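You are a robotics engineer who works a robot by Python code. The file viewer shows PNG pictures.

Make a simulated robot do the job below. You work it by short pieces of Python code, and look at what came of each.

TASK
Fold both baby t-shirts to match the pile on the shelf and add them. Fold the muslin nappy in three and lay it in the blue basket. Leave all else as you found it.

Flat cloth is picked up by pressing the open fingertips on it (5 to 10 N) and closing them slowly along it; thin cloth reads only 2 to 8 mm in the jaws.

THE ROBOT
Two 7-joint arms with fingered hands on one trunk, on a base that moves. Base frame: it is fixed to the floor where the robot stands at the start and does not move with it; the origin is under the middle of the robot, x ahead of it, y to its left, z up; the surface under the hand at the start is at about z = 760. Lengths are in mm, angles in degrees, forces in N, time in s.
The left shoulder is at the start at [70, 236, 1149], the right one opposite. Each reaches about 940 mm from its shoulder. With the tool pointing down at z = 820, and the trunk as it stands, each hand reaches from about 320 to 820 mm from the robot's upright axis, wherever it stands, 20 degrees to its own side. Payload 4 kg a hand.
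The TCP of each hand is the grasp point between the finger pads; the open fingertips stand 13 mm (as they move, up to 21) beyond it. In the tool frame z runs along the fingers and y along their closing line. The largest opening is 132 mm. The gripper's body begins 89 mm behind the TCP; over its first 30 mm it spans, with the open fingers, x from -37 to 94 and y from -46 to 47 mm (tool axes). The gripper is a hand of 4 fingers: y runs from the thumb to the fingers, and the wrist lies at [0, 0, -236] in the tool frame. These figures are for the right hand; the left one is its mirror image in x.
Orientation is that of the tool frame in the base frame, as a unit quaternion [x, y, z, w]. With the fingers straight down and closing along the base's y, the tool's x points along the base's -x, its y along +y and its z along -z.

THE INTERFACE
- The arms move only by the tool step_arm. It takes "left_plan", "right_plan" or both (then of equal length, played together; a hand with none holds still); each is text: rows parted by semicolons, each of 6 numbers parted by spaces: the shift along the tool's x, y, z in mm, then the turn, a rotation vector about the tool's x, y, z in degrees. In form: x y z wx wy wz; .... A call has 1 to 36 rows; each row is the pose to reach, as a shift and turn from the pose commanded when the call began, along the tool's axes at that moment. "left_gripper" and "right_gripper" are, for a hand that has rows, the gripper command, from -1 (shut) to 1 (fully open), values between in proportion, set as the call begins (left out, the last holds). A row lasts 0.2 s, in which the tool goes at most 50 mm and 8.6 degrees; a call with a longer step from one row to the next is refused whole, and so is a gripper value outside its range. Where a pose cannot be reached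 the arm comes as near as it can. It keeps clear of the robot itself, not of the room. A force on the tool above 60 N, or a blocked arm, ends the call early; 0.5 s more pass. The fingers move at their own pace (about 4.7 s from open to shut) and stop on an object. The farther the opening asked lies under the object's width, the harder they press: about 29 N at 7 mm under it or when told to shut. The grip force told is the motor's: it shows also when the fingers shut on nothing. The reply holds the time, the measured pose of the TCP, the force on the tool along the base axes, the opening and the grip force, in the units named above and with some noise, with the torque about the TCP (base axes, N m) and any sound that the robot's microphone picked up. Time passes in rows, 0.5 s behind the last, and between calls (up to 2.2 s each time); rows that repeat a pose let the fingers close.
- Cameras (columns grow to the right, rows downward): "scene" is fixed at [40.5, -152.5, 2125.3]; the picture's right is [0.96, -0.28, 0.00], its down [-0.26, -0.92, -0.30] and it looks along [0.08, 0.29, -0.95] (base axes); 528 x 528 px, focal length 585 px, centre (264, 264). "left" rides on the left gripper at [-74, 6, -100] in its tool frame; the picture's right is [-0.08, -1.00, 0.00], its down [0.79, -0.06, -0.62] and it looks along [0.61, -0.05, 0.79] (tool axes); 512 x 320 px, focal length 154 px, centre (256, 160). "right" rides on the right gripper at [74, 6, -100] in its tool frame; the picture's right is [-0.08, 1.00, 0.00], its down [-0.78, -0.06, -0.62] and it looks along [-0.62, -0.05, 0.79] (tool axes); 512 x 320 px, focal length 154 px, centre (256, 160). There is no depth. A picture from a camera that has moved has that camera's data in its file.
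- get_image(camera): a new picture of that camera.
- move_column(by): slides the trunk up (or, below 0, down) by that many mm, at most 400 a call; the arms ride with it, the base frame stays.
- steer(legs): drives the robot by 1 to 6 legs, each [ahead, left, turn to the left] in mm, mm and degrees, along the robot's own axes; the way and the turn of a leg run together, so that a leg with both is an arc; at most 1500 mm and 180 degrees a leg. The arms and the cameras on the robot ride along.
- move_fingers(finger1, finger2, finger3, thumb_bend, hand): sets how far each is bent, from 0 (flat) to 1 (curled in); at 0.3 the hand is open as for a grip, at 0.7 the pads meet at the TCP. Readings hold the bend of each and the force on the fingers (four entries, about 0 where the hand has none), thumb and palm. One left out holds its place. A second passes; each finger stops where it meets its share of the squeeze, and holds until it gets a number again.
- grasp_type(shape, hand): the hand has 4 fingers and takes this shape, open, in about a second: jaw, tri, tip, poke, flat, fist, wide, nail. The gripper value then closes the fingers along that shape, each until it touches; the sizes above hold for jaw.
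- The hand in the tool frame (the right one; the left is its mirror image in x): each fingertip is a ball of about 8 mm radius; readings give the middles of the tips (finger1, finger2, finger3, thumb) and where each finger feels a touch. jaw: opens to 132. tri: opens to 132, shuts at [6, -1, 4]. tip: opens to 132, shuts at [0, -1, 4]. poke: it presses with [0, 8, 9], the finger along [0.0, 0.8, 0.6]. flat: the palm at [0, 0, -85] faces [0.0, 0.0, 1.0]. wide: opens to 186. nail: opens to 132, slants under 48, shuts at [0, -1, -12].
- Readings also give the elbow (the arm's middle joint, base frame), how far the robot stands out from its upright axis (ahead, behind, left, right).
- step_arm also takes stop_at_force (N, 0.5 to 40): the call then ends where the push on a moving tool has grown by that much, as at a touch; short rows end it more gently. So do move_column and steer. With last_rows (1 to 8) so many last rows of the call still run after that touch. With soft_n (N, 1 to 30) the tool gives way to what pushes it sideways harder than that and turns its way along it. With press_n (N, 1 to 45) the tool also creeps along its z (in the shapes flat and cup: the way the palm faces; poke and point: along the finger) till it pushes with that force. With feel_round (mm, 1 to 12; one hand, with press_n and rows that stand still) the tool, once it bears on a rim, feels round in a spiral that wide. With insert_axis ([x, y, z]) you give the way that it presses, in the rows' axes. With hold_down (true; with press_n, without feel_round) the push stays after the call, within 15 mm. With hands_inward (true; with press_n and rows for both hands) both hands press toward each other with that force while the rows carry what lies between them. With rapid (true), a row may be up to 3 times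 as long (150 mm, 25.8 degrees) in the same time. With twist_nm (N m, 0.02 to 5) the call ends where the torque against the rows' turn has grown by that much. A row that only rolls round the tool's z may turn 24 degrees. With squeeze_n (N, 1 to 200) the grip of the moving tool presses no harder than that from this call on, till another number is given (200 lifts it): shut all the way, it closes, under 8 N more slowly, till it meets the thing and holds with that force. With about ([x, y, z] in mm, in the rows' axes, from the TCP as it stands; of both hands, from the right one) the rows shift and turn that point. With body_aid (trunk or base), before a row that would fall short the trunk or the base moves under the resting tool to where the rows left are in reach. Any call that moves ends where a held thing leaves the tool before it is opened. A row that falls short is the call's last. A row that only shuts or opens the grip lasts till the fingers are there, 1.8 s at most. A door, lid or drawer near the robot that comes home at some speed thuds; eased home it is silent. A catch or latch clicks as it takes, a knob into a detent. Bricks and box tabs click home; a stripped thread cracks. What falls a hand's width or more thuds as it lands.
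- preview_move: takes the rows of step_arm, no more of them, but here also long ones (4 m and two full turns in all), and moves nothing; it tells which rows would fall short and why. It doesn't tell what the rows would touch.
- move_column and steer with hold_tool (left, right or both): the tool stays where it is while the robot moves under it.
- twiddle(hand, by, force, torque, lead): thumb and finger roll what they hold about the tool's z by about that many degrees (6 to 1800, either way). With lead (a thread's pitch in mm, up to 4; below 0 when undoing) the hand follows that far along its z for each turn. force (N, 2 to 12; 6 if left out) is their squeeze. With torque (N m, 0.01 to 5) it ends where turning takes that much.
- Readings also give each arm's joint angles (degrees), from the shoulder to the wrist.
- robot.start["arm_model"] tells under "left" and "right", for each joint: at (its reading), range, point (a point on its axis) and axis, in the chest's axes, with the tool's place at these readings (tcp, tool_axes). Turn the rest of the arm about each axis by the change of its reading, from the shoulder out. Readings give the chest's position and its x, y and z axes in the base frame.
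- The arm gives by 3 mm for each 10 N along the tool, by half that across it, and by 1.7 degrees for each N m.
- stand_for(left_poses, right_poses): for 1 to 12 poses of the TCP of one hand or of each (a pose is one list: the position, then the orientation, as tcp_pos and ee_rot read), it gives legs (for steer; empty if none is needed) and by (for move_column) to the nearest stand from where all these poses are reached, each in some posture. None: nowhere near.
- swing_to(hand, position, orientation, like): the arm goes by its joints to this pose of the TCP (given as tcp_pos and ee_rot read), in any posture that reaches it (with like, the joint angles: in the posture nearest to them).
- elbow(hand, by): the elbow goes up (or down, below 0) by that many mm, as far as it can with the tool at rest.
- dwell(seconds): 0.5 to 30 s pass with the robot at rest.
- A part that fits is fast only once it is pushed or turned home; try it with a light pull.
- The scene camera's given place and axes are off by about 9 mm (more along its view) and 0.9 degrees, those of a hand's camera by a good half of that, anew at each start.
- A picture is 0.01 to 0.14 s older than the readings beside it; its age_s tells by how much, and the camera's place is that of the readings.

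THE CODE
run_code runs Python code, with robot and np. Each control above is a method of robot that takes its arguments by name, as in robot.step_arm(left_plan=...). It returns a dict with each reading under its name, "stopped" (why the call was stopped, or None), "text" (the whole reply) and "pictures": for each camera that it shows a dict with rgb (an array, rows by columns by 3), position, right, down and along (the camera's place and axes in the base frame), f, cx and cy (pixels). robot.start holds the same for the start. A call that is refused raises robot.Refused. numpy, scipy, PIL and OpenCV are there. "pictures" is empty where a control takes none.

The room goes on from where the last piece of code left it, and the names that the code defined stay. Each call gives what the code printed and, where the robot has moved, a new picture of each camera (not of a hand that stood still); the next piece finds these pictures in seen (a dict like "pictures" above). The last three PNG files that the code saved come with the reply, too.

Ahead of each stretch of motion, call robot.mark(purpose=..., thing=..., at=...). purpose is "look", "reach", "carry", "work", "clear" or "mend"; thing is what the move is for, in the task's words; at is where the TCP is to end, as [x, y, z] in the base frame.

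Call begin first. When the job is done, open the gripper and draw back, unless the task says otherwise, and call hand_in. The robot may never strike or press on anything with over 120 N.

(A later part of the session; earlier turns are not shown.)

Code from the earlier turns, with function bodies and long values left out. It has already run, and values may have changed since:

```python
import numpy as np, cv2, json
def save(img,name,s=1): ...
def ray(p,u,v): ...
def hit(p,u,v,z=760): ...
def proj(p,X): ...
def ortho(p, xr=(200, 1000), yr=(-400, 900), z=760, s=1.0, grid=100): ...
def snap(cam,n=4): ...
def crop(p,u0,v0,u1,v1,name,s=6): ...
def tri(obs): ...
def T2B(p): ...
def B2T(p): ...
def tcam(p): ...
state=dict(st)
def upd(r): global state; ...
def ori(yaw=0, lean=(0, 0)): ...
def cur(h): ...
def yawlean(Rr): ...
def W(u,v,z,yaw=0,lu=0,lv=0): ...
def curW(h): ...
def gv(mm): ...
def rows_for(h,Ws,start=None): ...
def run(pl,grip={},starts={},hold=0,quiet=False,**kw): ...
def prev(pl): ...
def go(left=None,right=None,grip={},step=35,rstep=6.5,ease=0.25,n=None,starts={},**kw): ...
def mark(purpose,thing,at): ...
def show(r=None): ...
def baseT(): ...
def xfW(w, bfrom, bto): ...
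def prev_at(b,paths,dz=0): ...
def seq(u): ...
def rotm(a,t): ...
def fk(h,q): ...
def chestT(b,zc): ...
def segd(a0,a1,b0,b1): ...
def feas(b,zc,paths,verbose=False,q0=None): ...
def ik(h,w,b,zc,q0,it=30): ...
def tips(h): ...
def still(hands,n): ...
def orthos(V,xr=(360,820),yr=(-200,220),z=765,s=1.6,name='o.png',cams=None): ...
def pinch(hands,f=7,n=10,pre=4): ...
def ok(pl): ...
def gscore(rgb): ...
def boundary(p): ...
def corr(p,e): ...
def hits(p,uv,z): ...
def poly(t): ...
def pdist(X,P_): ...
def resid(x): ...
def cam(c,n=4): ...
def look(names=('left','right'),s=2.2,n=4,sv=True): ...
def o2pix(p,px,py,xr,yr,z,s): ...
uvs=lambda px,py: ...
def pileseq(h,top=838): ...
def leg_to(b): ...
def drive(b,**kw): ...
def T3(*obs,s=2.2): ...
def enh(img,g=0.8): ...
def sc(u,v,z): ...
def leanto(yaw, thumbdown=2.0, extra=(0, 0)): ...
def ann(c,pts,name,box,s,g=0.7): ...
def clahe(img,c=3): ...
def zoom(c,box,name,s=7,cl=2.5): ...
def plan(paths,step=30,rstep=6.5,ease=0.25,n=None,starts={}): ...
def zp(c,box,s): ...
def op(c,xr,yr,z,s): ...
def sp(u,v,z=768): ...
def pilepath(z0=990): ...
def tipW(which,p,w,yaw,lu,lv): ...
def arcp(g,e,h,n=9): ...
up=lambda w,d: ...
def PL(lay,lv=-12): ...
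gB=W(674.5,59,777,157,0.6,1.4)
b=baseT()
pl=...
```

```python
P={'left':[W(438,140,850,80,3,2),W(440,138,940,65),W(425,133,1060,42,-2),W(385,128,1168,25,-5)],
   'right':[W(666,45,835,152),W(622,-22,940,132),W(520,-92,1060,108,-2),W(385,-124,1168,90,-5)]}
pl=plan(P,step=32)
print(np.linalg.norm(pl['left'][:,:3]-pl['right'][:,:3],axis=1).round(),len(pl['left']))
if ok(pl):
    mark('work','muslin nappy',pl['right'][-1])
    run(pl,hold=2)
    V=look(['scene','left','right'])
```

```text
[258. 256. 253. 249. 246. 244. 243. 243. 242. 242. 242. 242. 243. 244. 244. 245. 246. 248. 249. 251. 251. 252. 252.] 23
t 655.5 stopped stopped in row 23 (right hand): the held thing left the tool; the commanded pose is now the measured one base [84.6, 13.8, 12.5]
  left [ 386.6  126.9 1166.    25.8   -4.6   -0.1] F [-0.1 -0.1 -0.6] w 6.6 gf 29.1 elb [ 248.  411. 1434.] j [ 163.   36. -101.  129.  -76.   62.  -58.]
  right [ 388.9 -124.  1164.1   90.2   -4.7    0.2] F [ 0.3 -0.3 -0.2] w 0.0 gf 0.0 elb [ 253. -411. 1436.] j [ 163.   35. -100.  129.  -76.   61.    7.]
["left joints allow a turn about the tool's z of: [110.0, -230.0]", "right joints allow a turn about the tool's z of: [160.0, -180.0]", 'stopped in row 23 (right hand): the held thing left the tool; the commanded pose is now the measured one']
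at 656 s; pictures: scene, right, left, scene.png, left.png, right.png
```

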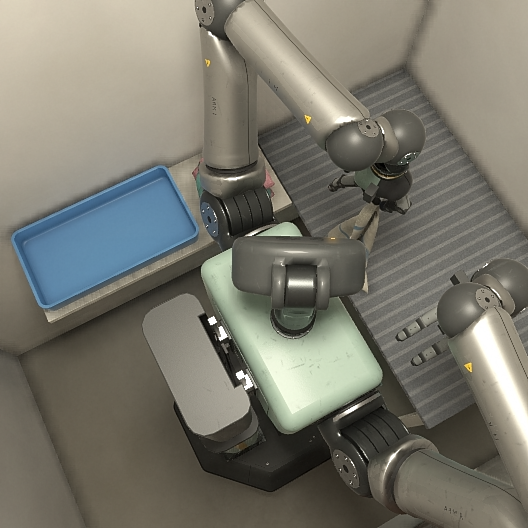

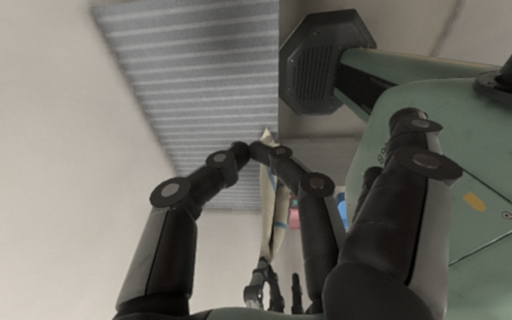

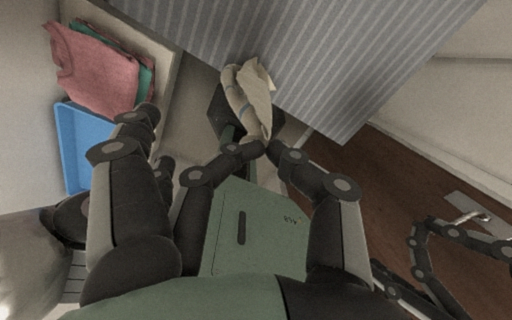

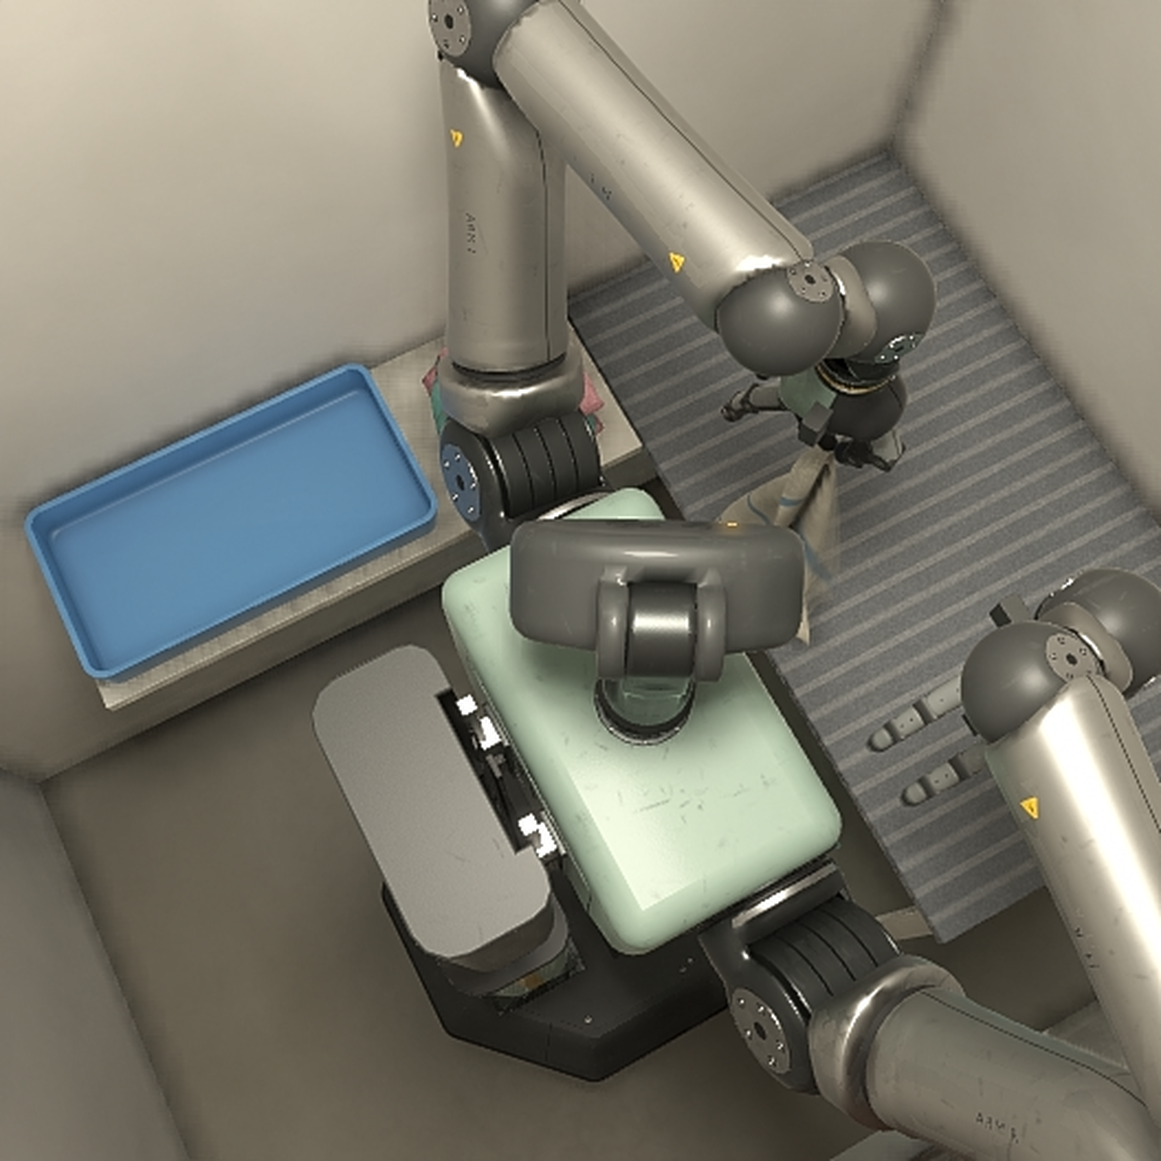

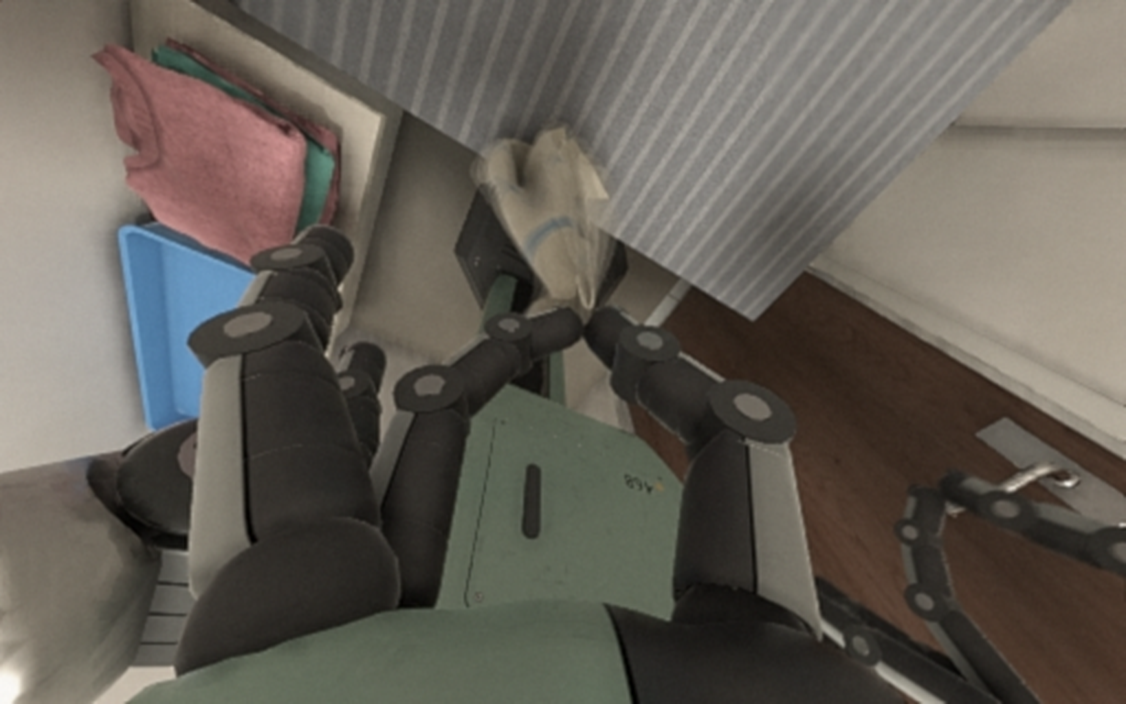

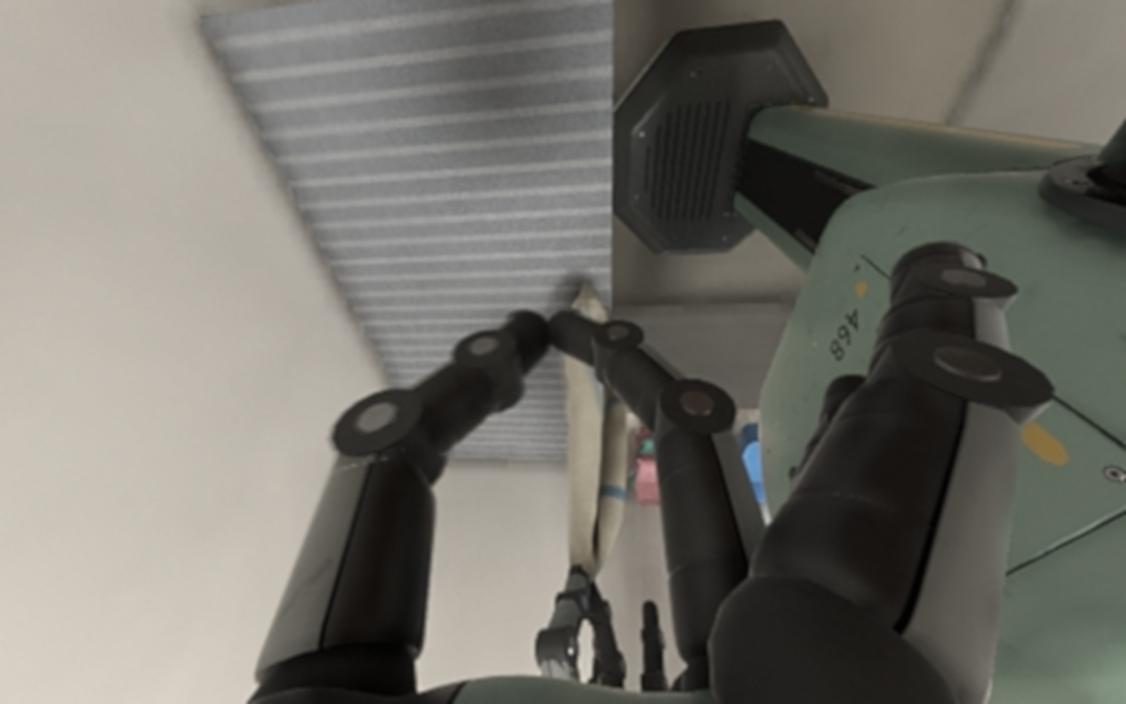

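```python
V=look(sv=False)
zoom('left',(200,40,300,160),'l.png',8)
zoom('right',(230,110,310,280),'r.png',6)
zoom('scene',(310,180,410,300),'s.png',8)
show()
```

```text
t 655.5 stopped stopped in row 23 (right hand): the held thing left the tool; the commanded pose is now the measured one base [84.6, 13.8, 12.5]
  left [ 386.6  126.9 1166.    25.8   -4.6   -0.1] F [-0.1 -0.1 -0.6] w 6.6 gf 29.1 elb [ 248.  411. 1434.] j [ 163.   36. -101.  129.  -76.   62.  -58.]
  right [ 388.9 -124.  1164.1   90.2   -4.7    0.2] F [ 0.3 -0.3 -0.2] w 0.0 gf 0.0 elb [ 253. -411. 1436.] j [ 163.   35. -100.  129.  -76.   61.    7.]
["left joints allow a turn about the tool's z of: [110.0, -230.0]", "right joints allow a turn about the tool's z of: [160.0, -180.0]", 'stopped in row 23 (right hand): the held thing left the tool; the commanded pose is now the measured one']
at 658 s; pictures: l.png, r.png, s.png
```

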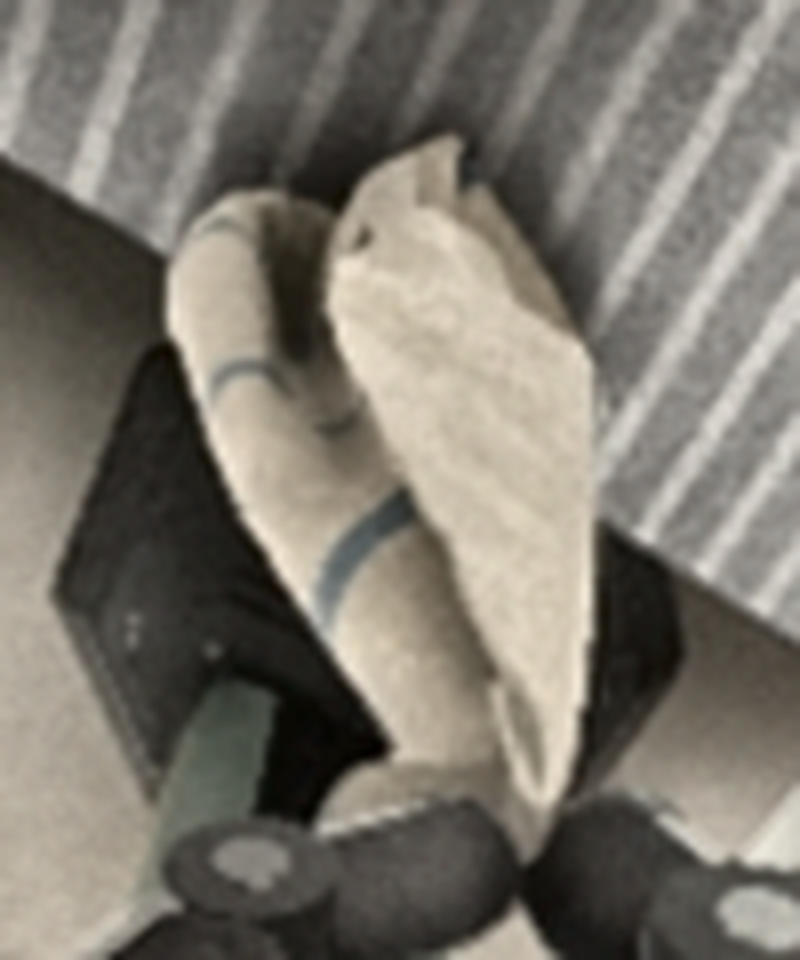

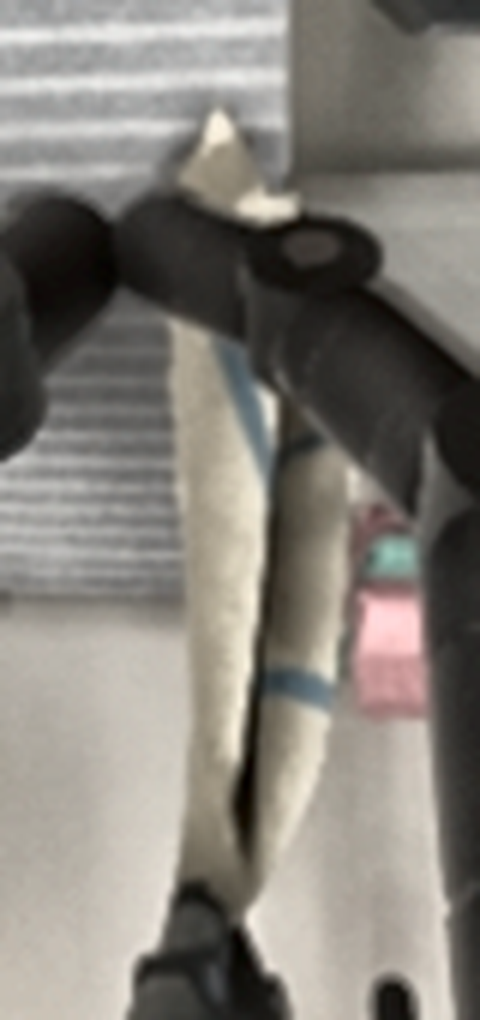

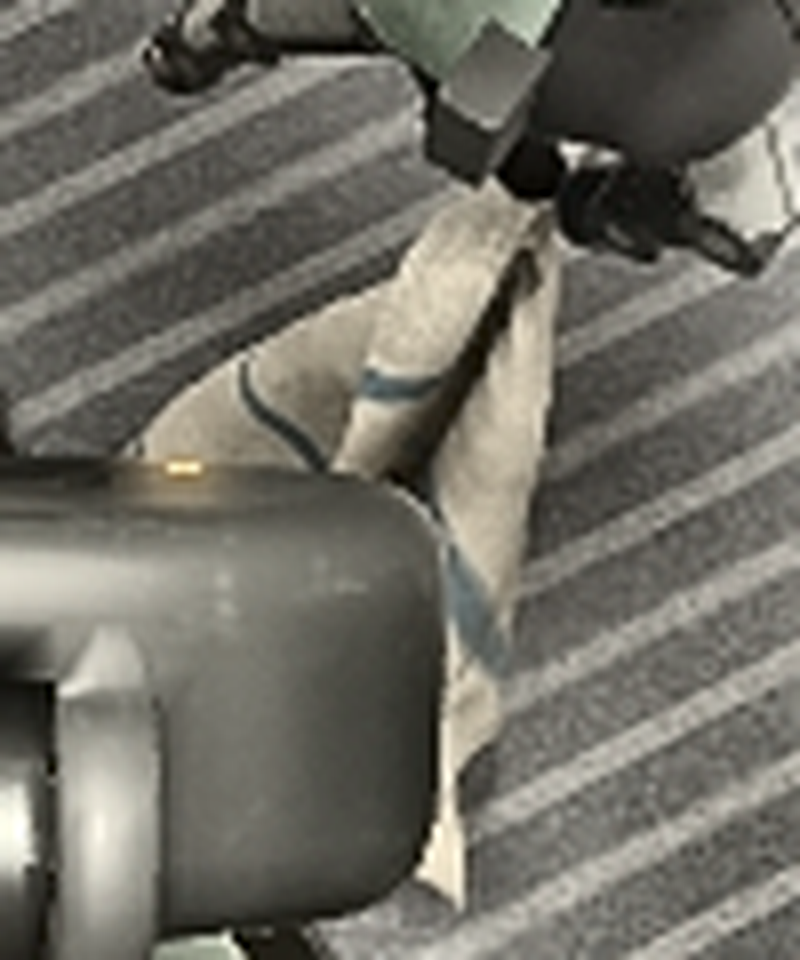

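```python
A=curW('left')[:3]
fl=zp('left',(200,40,300,160),8)
def onsph(ob,c,r):
    o,d=ray(*ob); d=d/np.linalg.norm(d); bq=d@(o-c); t=-bq+np.sqrt(bq*bq-((o-c)@(o-c)-r*r)); return o+t*d
for p in [(330,280),(345,235),(420,208),(500,250),(520,300),(590,350),(455,140),(410,155),(470,180),(250,190),(175,270)]:
    print(p,[onsph(fl(*p),A,r).round() for r in (240,270,300,380)])
fr=zp('right',(230,110,310,280),6); fs=zp('scene',(310,180,410,300),8)
print(tri([fr(218,110),fs(462,905)]))
print(tri([fl(590,350),fs(500,700)]),tri([fl(590,350),fs(500,730)]))
print(V['left']['position'] if 'position' in V['left'] else V['left'].keys())
```

```text
(330, 280) [array([400., 160., 929.]), array([397., 160., 898.]), array([393., 160., 868.]), array([384., 159., 787.])]
(345, 235) [array([411., 161., 930.]), array([408., 161., 899.]), array([405., 161., 869.]), array([399., 161., 788.])]
(420, 208) [array([424., 148., 930.]), array([423., 147., 899.]), array([422., 146., 869.]), array([418., 143., 788.])]
(500, 250) [array([426., 127., 929.]), array([425., 124., 899.]), array([424., 121., 868.]), array([421., 113., 788.])]
(520, 300) [array([420., 117., 928.]), array([418., 114., 898.]), array([416., 110., 868.]), array([411.,  99., 788.])]
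(590, 350) [array([419.,  97., 930.]), array([417.,  91., 900.]), array([415.,  85., 870.]), array([410.,  70., 791.])]
(455, 140) [array([440., 148., 933.]), array([440., 147., 902.]), array([440., 145., 871.]), array([440., 142., 790.])]
(410, 155) [array([432., 155., 932.]), array([432., 155., 901.]), array([431., 154., 871.]), array([429., 153., 789.])]
(470, 180) [array([435., 141., 931.]), array([435., 139., 901.]), array([434., 137., 870.]), array([433., 132., 789.])]
(250, 190) [array([408., 184., 934.]), array([405., 186., 903.]), array([402., 188., 873.]), array([395., 194., 792.])]
(175, 270) [array([385., 192., 935.]), array([380., 195., 905.]), array([375., 198., 875.]), array([362., 205., 795.])]
(array([393.6,  49.5, 789.5]), [1.9, 1.9])
(array([413.7,  83.7, 858.4]), [1.2, 1.2]) (array([413.5,  79.8, 842.1]), [0.1, 0.1])
[ 439.6  161.4 1269.4]
at 658 s; pictures: none, as the robot has not moved
```

```python
b=baseT()
for (u,z,y) in [(540,1225,195),(580,1225,195),(520,1225,195)]:
    P={'left':[W(430,125,1200,60,-10),W((u+430)/2,120,1222,125,-12),W(u,115,z,y,-12)],
       'right':[W(430,-130,1130,90,-4,-18),W(480,-110,1040,85,-7,-45),W(u-45,-60,985,80,-10,-68)]}
    pl=plan(P,rstep=7.5)
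    print(u,z,y,len(pl['left']),feas(b,1148.5,pl),ok(pl))
feas(b,1148.5,{h:np.vstack([p[3::6],p[-1:]]) for h,p in pl.items()},verbose=True)
```

```text
540 1225 195 31 (np.float64(0.1), 3, 252) True
580 1225 195 31 (np.float64(0.1), 3, 252) True
520 1225 195 31 (np.float64(0.1), 3, 252) True
0 left [ 165.   34. -104.  126.  -77.   60.  -54.] err 0.0 0.0 marg 5.0 j 1 elb [ 240.  403. 1440.] wr [ 373.  126. 1412.]
0 right [ 159.   40. -101.  129.  -73.   58.    7.] err 0.0 0.0 marg 11.0 j 1 elb [ 263. -437. 1415.] wr [ 383. -148. 1390.]
   arm dist 262
1 left [ 167.   31. -109.  118.  -79.   57.  -25.] err 0.0 0.0 marg 3.0 j 1 elb [ 233.  383. 1452.] wr [ 396.  124. 1438.]
1 right [ 146.   57. -101.  134.  -64.   45.    6.] err 0.0 0.0 marg 10.0 j 4 elb [ 281. -512. 1326.] wr [ 425. -222. 1332.]
   arm dist 306
2 left [ 167.   27. -113.  113.  -79.   56.   12.] err 0.0 0.0 marg 3.0 j 1 elb [ 234.  365. 1460.] wr [ 419.  121. 1452.]
2 right [118.  70. -91. 137. -55.  29.   1.] err 0.0 0.0 marg 7.0 j 4 elb [ 285. -556. 1217.] wr [ 453. -269. 1231.]
   arm dist 353
3 left [ 166.   24. -116.  108.  -78.   56.   51.] err 0.0 0.0 marg 4.0 j 1 elb [ 243.  349. 1465.] wr [ 446.  118. 1455.]
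3 right [ 86.  78. -77. 140. -40.  20.  -7.] err 0.0 0.0 marg 4.0 j 4 elb [ 257. -573. 1149.] wr [ 450. -287. 1142.]
   arm dist 383
4 left [ 165.   22. -119.  104.  -77.   55.   82.] err 0.0 0.0 marg 5.0 j 1 elb [ 250.  336. 1467.] wr [ 467.  115. 1456.]
4 right [ 61.  78. -66. 140. -28.  16. -14.] err 0.0 0.0 marg 4.0 j 4 elb [ 250. -573. 1111.] wr [ 445. -281. 1080.]
   arm dist 397
5 left [ 165.   21. -120.  103.  -76.   55.   88.] err 0.0 0.0 marg 5.0 j 1 elb [ 251.  333. 1467.] wr [ 471.  115. 1456.]
5 right [ 48.  76. -54. 140. -29.  15. -15.] err 0.0 0.0 marg 4.0 j 4 elb [ 248. -571. 1091.] wr [ 443. -278. 1071.]
   arm dist 399
at 658 s; pictures: scene
```

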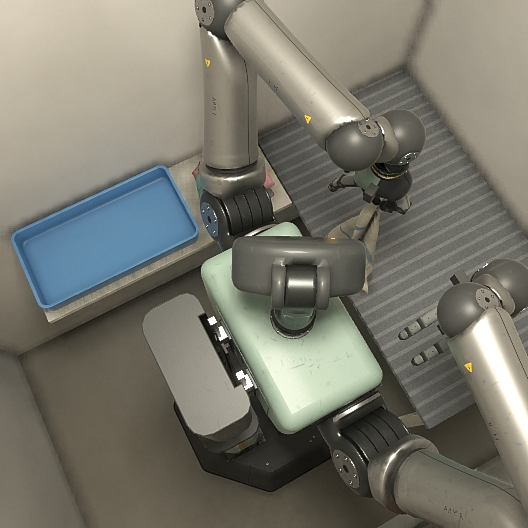

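```python
for p in [(870,1155),(950,1105),(975,1090),(1000,1110),(1100,1150)]: print('scene',p,hit(V['scene'],p[0]/2.2,p[1]/2.2,0).round())
for p in [(808,272),(1000,385),(1126,458),(690,290),(655,325)]: print('left',p,hit(V['left'],p[0]/2.2,p[1]/2.2,0).round())
o,d=ray(V['left'],1040/2.2,475/2.2); print(o,d/np.linalg.norm(d),[hit(V['left'],1040/2.2,475/2.2,z).round() for z in (1100,1050,1000,950)])
save(clahe(V['left']['rgb'],2.0),'l.png',2.6); save(clahe(V['right']['rgb'],2.0),'r.png',2.6)
```

```text
scene (870, 1155) [ 286. -561.    0.]
scene (950, 1105) [ 432. -558.    0.]
scene (975, 1090) [ 478. -558.    0.]
scene (1000, 1110) [ 496. -600.    0.]
scene (1100, 1150) [ 599. -719.    0.]
left (808, 272) [ 506. -976.    0.]
left (1000, 385) [  598. -2383.     0.]
left (1126, 458) [  698. -3824.     0.]
left (690, 290) [ 214. -612.    0.]
left (655, 325) [  13. -590.    0.]
[ 439.6  161.4 1269.4] [-0.  -0.9 -0.3] [array([ 427., -331., 1100.]), array([ 424., -476., 1050.]), array([ 420., -621., 1000.]), array([ 416., -766.,  950.])]
at 658 s; pictures: l.png, r.png
```

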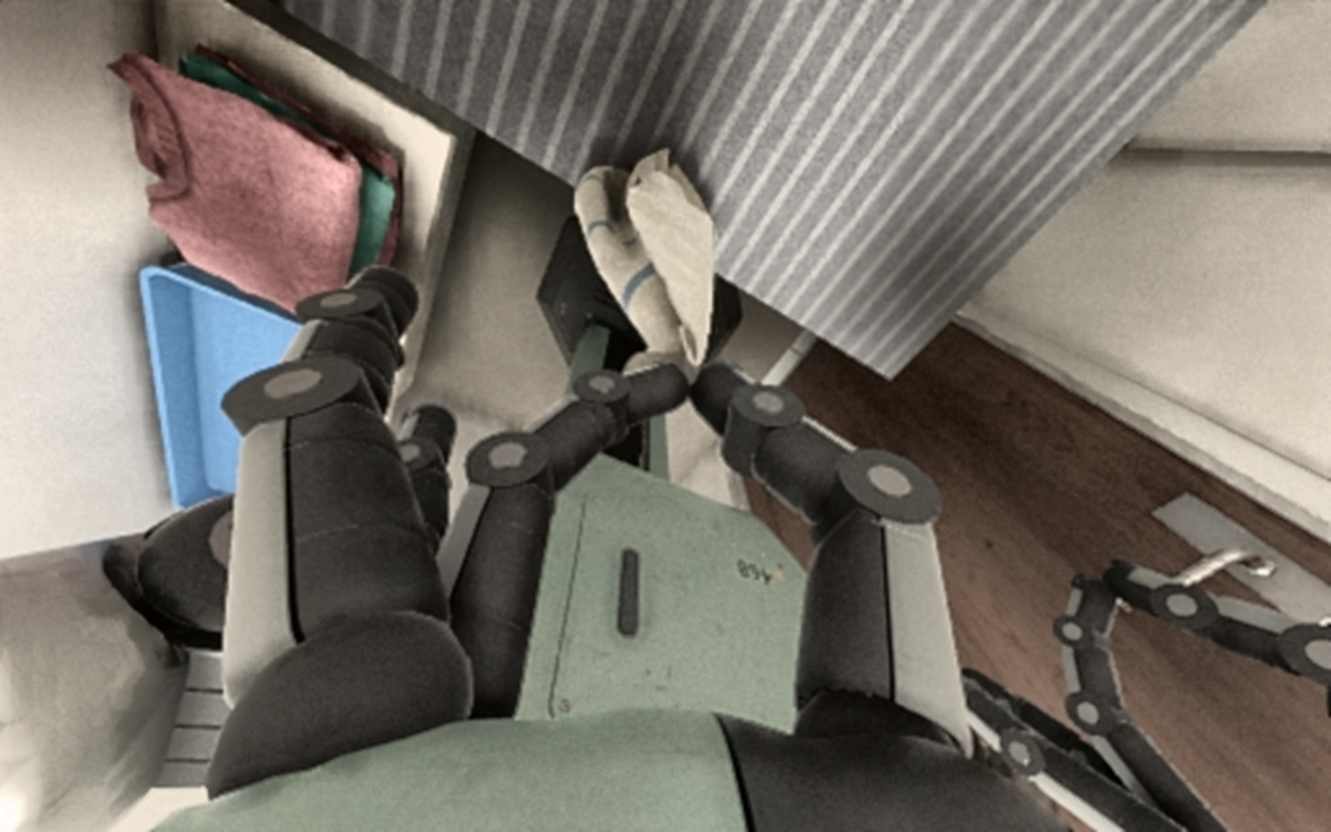

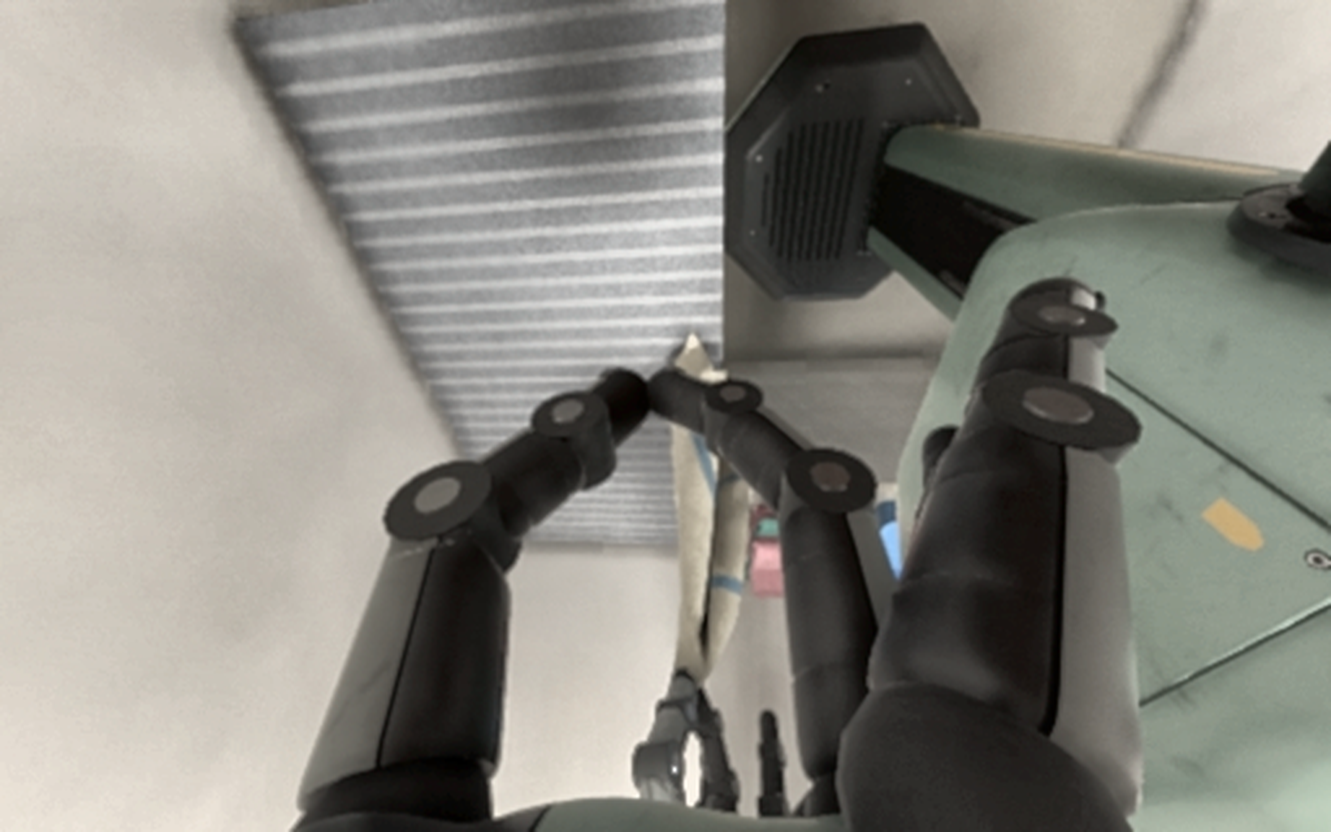

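```python
def elb(b,pl):
    out={}
    for h,p in pl.items():
        q=np.array(state[h+'_joint angles']); E=[]; mgm=999
        for w in p:
            q,e,a,mg,pts=ik(h,w,b,1148.5,q,it=30); E.append(pts[3]); mgm=min(mgm,mg.min())
        E=np.array(E); out[h]=(E[:,1].min().round(),E[:,1].max().round(),E[-1].round(),round(mgm))
    return out
for (u,v,z,y,ln) in [(600,200,1225,195,55),(620,200,1225,195,60),(640,220,1225,195,65),(620,180,1225,195,50)]:
    P={'left':[W(460,140,1200,60,-12),W((u+460)/2+10,(v+140)/2,1222,125,-18),W(u,v,z,y,-22)],
       'right':[W(460,-90,1140,90,-4,-12),W(530,-40,1060,85,-7,-ln*0.6),W(u-45,v-150,990,80,-10,-ln)]}
    pl=plan(P,rstep=7.5)
    print(u,v,z,y,ln,len(pl['left']),feas(b,1148.5,pl),ok(pl),elb(b,pl))
```

```text
600 200 1225 195 55 31 (np.float64(0.1), 3, 250) True {'left': (np.float64(382.0), np.float64(408.0), array([ 260.,  384., 1443.]), 3), 'right': (np.float64(-481.0), np.float64(-410.0), array([ 417., -466., 1106.]), 8)}
620 200 1225 195 60 31 (np.float64(0.1), 3, 250) True {'left': (np.float64(373.0), np.float64(408.0), array([ 271.,  373., 1445.]), 3), 'right': (np.float64(-491.0), np.float64(-410.0), array([ 409., -469., 1082.]), 8)}
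640 220 1225 195 65 31 (np.float64(0.1), 3, 250) True {'left': (np.float64(373.0), np.float64(408.0), array([ 278.,  373., 1441.]), 3), 'right': (np.float64(-498.0), np.float64(-410.0), array([ 415., -456., 1065.]), 8)}
620 180 1225 195 50 31 (np.float64(0.1), 4, 250) True {'left': (np.float64(361.0), np.float64(408.0), array([ 275.,  361., 1448.]), 4), 'right': (np.float64(-472.0), np.float64(-410.0), array([ 417., -469., 1159.]), 8)}
at 658 s; pictures: scene
```

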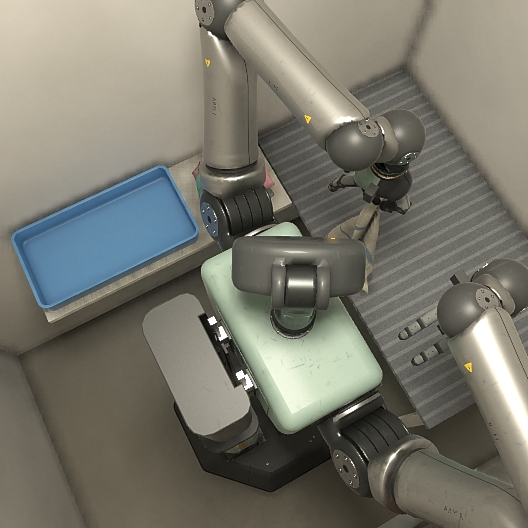

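```python
for (u,v,z,y,ln) in [(620,260,1225,195,55),(630,280,1225,195,60),(640,270,1225,195,52)]:
    P={'left':[W(470,165,1200,60,-12,-3),W((u+470)/2+10,(v+165)/2+8,1222,125,-18,-6),W(u,v,z,y,-22,-8)],
       'right':[W(470,-60,1135,90,-4,-8),W(550,35,1060,85,-7,-ln*0.55),W(u-40,v-145,995,80,-10,-ln)]}
    pl=plan(P,rstep=7.5)
    print(u,v,z,y,ln,len(pl['left']),feas(b,1148.5,pl),ok(pl),elb(b,pl))
```

```text
620 260 1225 195 55 31 (np.float64(0.1), 1, 240) True {'left': (np.float64(371.0), np.float64(408.0), array([ 259.,  371., 1450.]), 1), 'right': (np.float64(-412.0), np.float64(-377.0), array([ 458., -412., 1148.]), 8)}
630 280 1225 195 60 31 (np.float64(0.1), 1, 240) True {'left': (np.float64(377.0), np.float64(408.0), array([ 262.,  377., 1446.]), 1), 'right': (np.float64(-412.0), np.float64(-379.0), array([ 461., -404., 1120.]), 8)}
640 270 1225 195 52 31 (np.float64(0.1), 1, 240) True {'left': (np.float64(367.0), np.float64(408.0), array([ 271.,  367., 1448.]), 1), 'right': (np.float64(-408.0), np.float64(-377.0), array([ 467., -391., 1184.]), 8)}
at 658 s; pictures: scene
```

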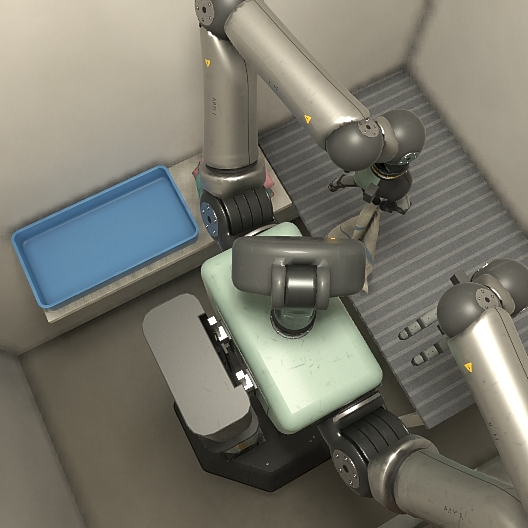

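```python
u,v,z,y,ln=620,260,1222,190,56
P={'left':[W(465,160,1203,58,-10,-1),W(555,220,1220,122,-15,-2),W(u,v,z,y,-18,-3)],
   'right':[W(465,-66,1135,90,-4,-8),W(545,28,1060,85,-7,-ln*0.55),W(u-40,v-150,995,80,-10,-ln)]}
pl=plan(P,rstep=7.5)
if ok(pl):
    mark('mend','muslin nappy',pl['right'][-1])
    run(pl,grip={'right':45})
    V=look(['scene','left','right'])
```

```text
t 665.2 stopped None base [84.6, 13.7, 12.5]
  left [ 620.2  260.5 1222.1  190.   -17.8   -3. ] F [-0.6  0.  -1. ] w 6.4 gf 28.5 elb [ 277.  388. 1436.] j [ 161.   30. -130.   93.  -84.   41.   58.]
  right [579.8 111.  995.3  80.1 -10.1 -56. ] F [ 0.3 -0.2  0. ] w 44.6 gf 0.1 elb [ 449. -414. 1221.] j [ 106.   36. -106.  118.  -21.    2.    7.]
["left joints allow a turn about the tool's z of: [230.0, -110.0]", "right joints allow a turn about the tool's z of: [170.0, -190.0]"]
at 665 s; pictures: scene, right, left, scene.png, left.png, right.png
```

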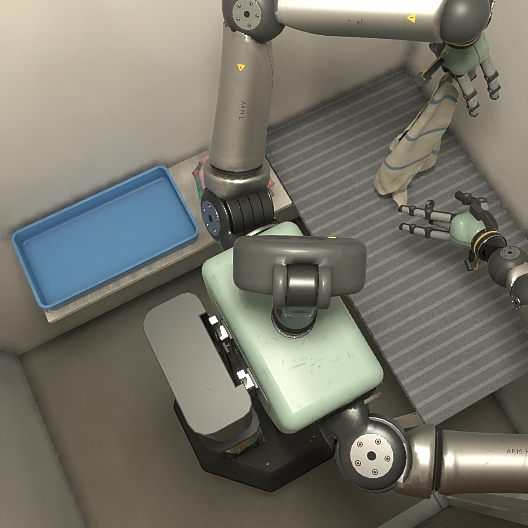

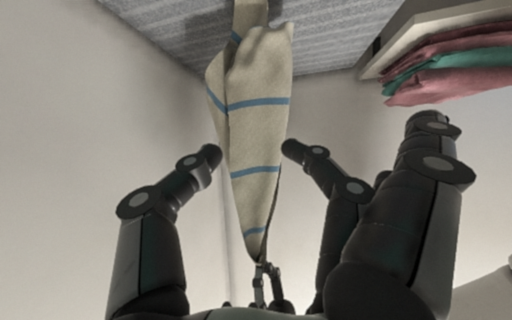

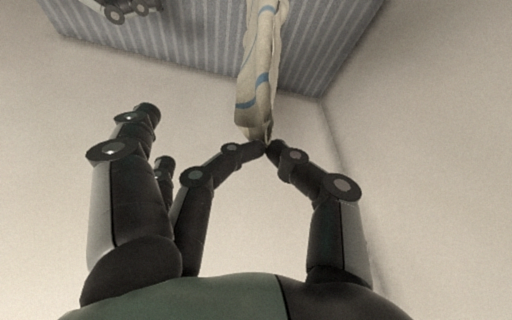

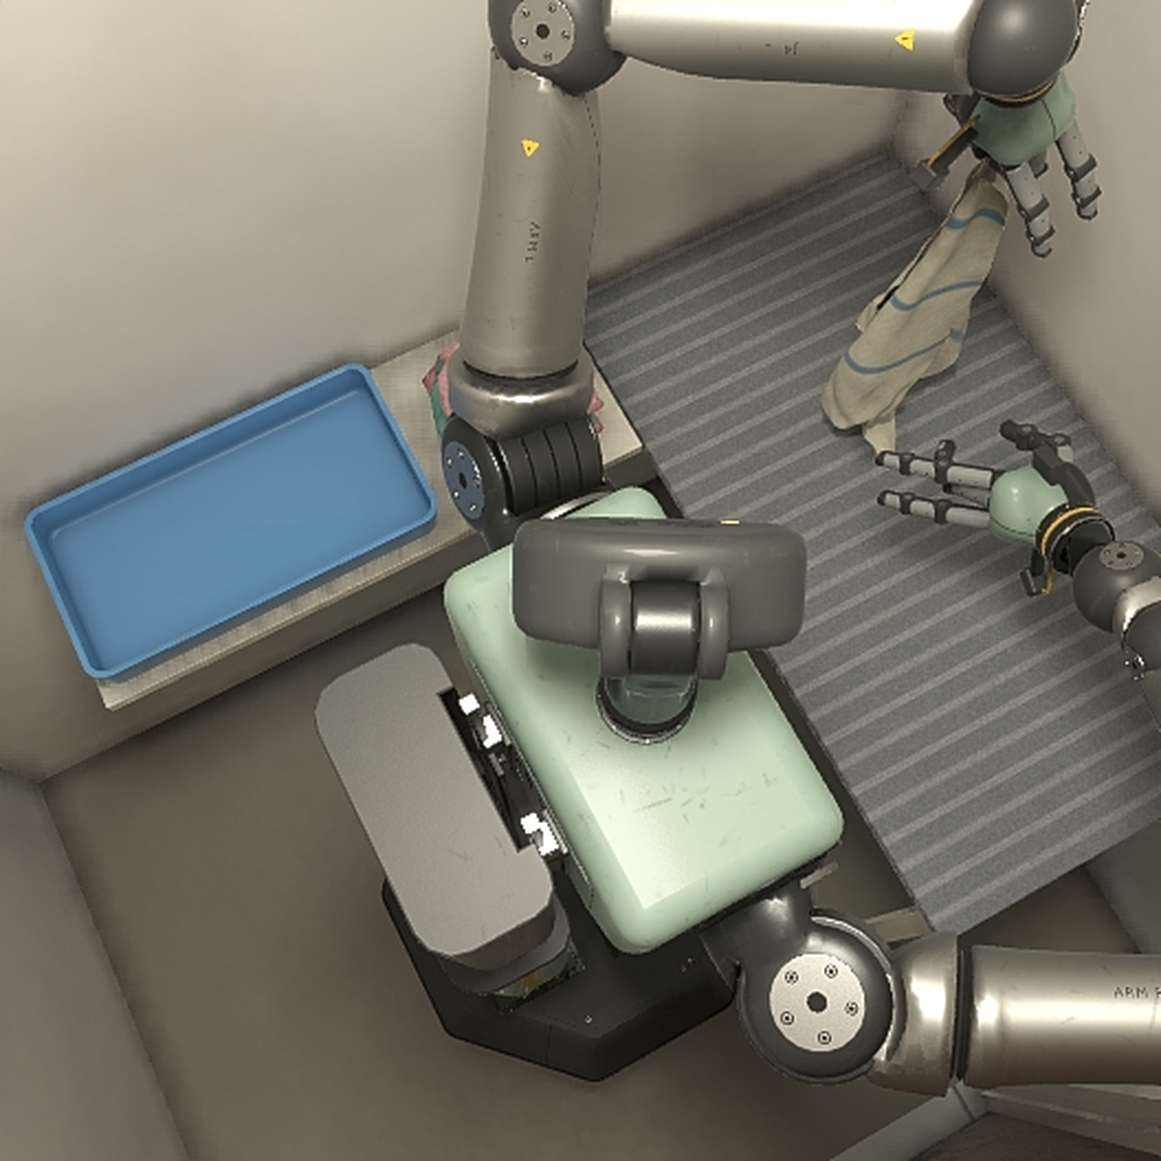

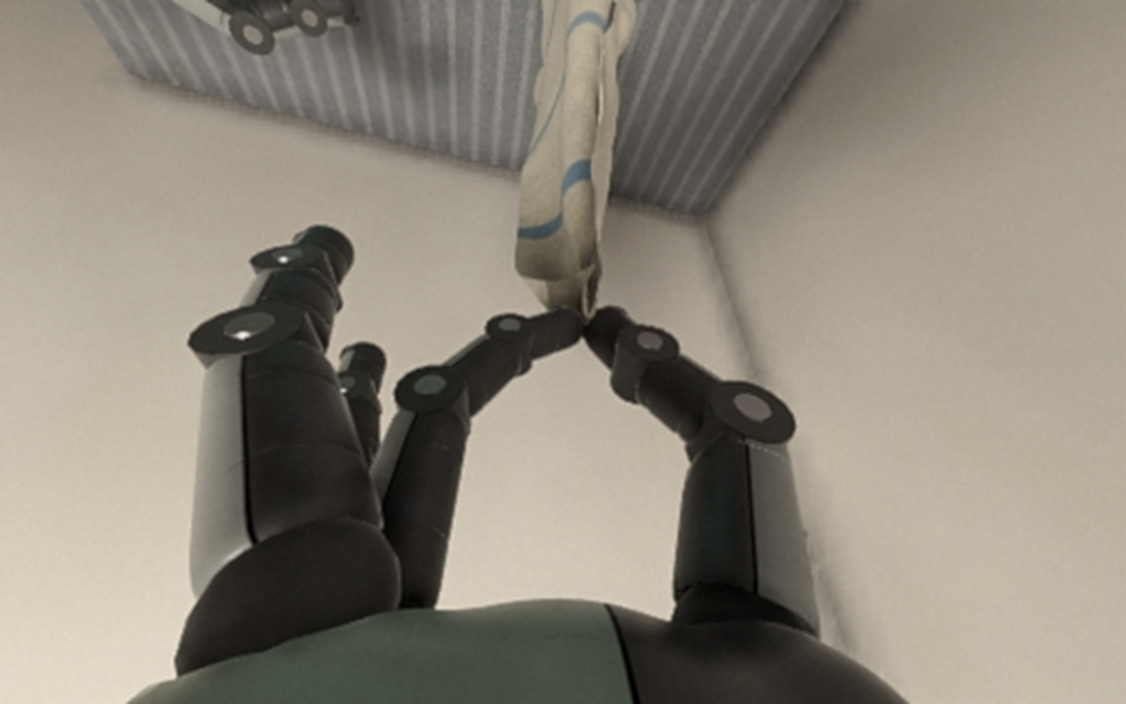

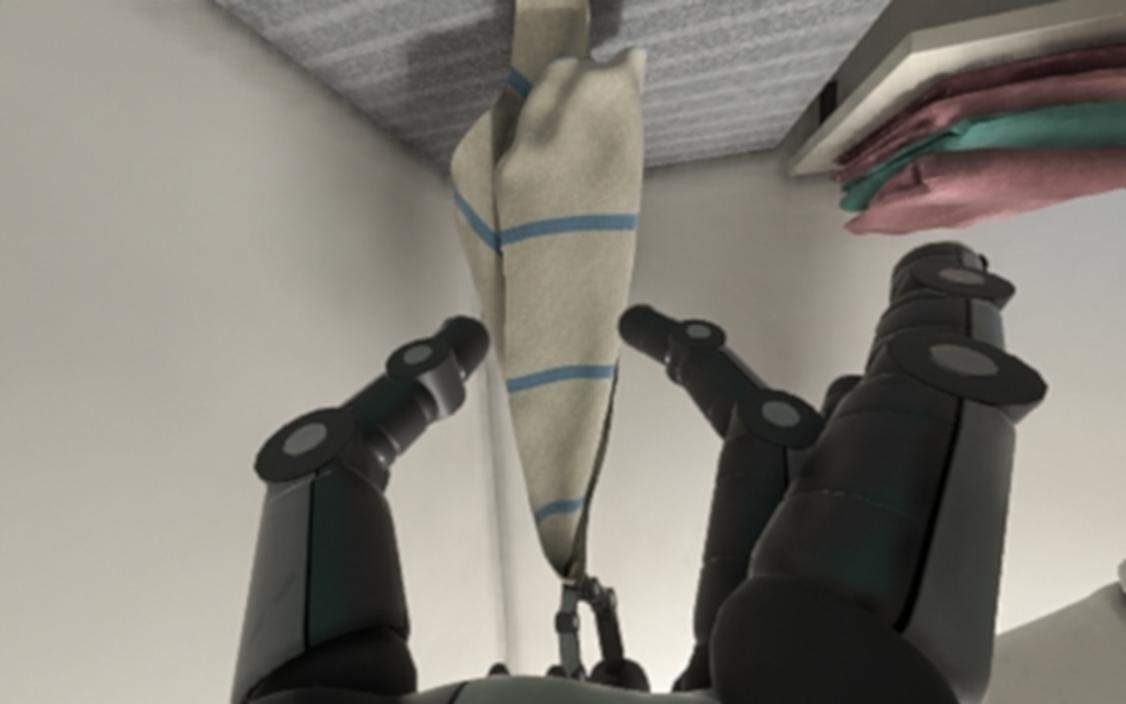

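```python
V=look(sv=False,n=8)
zoom('scene',(360,60,480,220),'s.png',7)
zoom('right',(190,0,310,280),'r.png',4)
zoom('left',(215,0,305,150),'l.png',7)
```

```text
at 665 s; pictures: s.png, r.png, l.png
```

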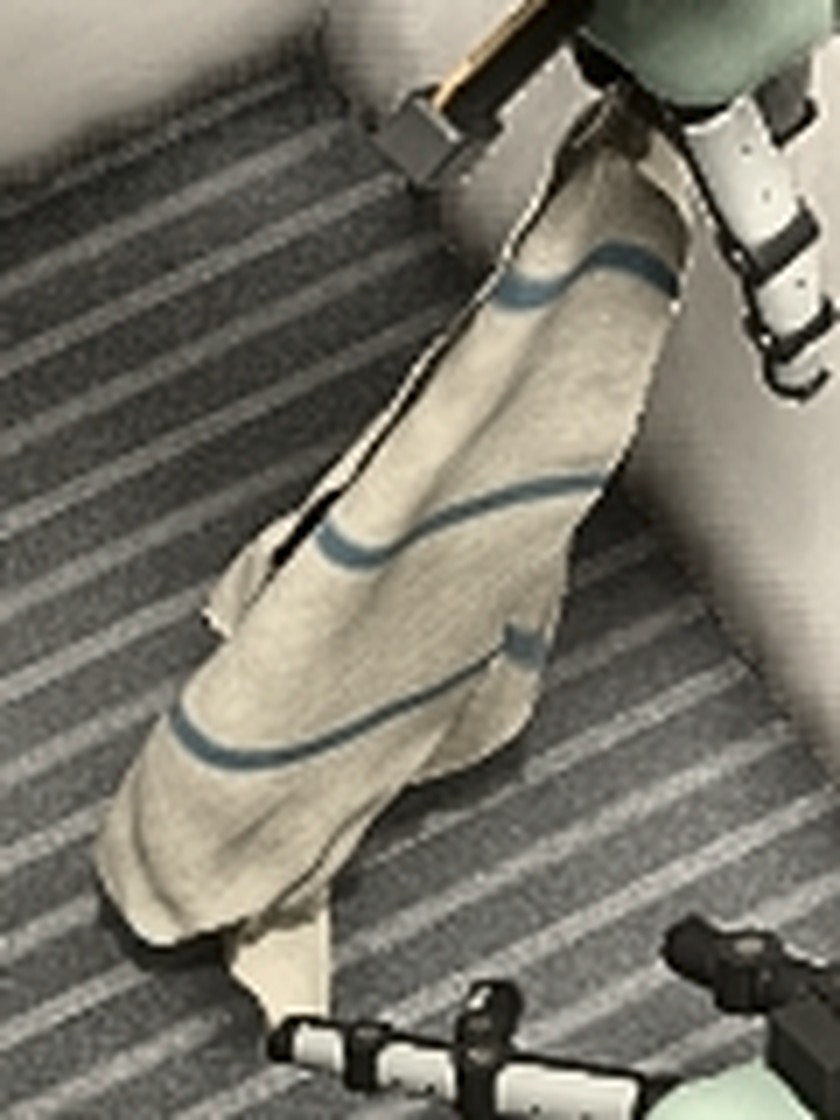

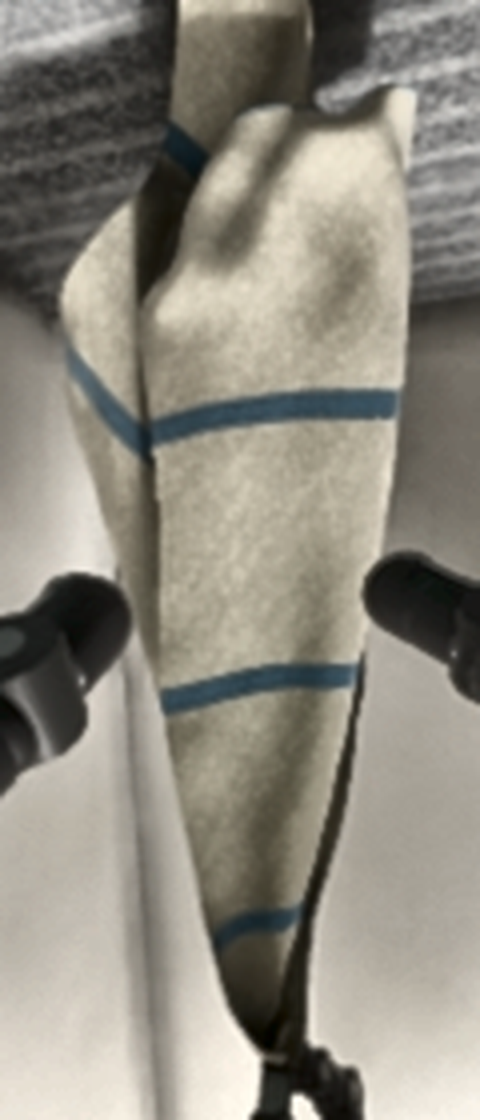

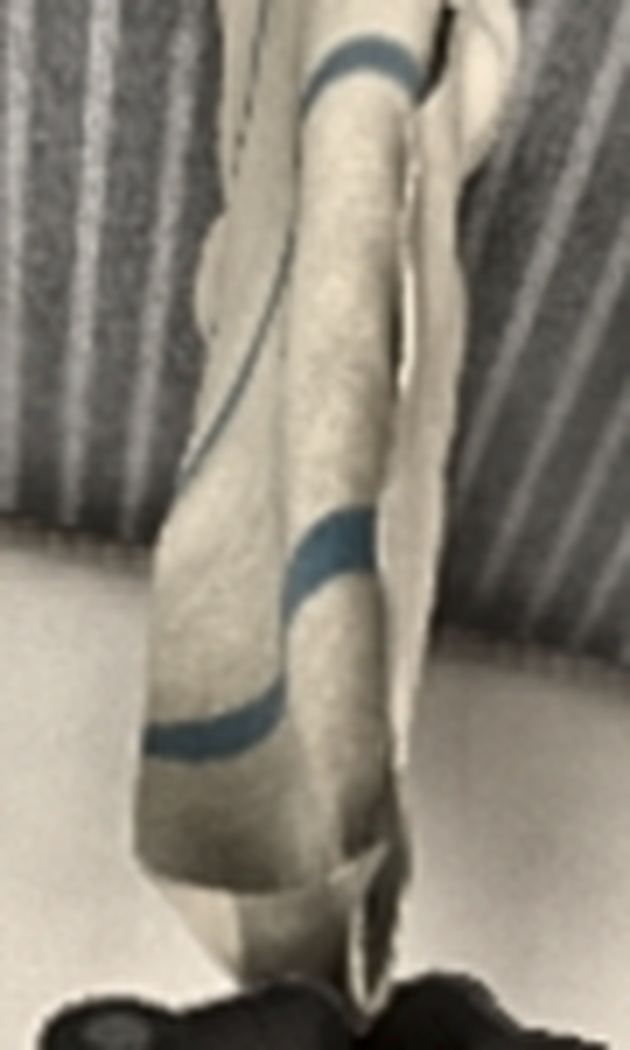

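```python
A=curW('left')[:3]
fs=zp('scene',(360,60,480,220),7); fr=zp('right',(190,0,310,280),4); fl=zp('left',(215,0,305,150),7)
print('B?',tri([fs(205,615),fl(515,20)]),tri([fs(280,520),fl(470,170)]),tri([fs(205,615),fl(490,0)]))
print([onsph(fs(205,615),A,r).round() for r in (260,280,300)])
def sph2(ob,c,r):
    o,d=ray(*ob); d=d/np.linalg.norm(d); bq=d@(o-c); D=bq*bq-((o-c)@(o-c)-r*r); return [(o+t*d).round() for t in (-bq-np.sqrt(D),-bq+np.sqrt(D))]
print('stripe2 left end',tri([fs(605,482),fr(163,703)]),'right',tri([fs(320,530),fr(360,675)]))
print('stripe3 left end',tri([fs(505,650),fr(150,437)]),'right',tri([fs(175,710),fr(397,403)]))
print('D?',tri([fs(405,785),fr(145,310)]),'bottom right',tri([fs(100,860),fr(410,95)]))
print('far fold',tri([fs(530,720),fr(62,300)]))
```

```text
B? (array([583.8, 304.2, 913.7]), [2.8, 2.8]) (array([597. , 296.7, 974. ]), [6.2, 6.2]) (array([578.1, 296.5, 929. ]), [5.2, 5.2])
[array([555., 284., 972.]), array([565., 293., 949.]), array([575., 301., 928.])]
stripe2 left end (array([ 653. ,  240.3, 1039.4]), [0.3, 0.3]) right (array([ 571.3,  268.9, 1034.1]), [0.1, 0.1])
stripe3 left end (array([652.6, 243.5, 929.5]), [2.1, 2.1]) right (array([551.9, 279.2, 918.4]), [0.8, 0.8])
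D? (array([634. , 231.5, 881.6]), [9.9, 9.9]) bottom right (array([545.8, 281.1, 800.5]), [5.2, 5.2])
far fold (array([678.9, 235.1, 873.9]), [0.9, 0.9])
at 665 s; pictures: none, as the robot has not moved
```

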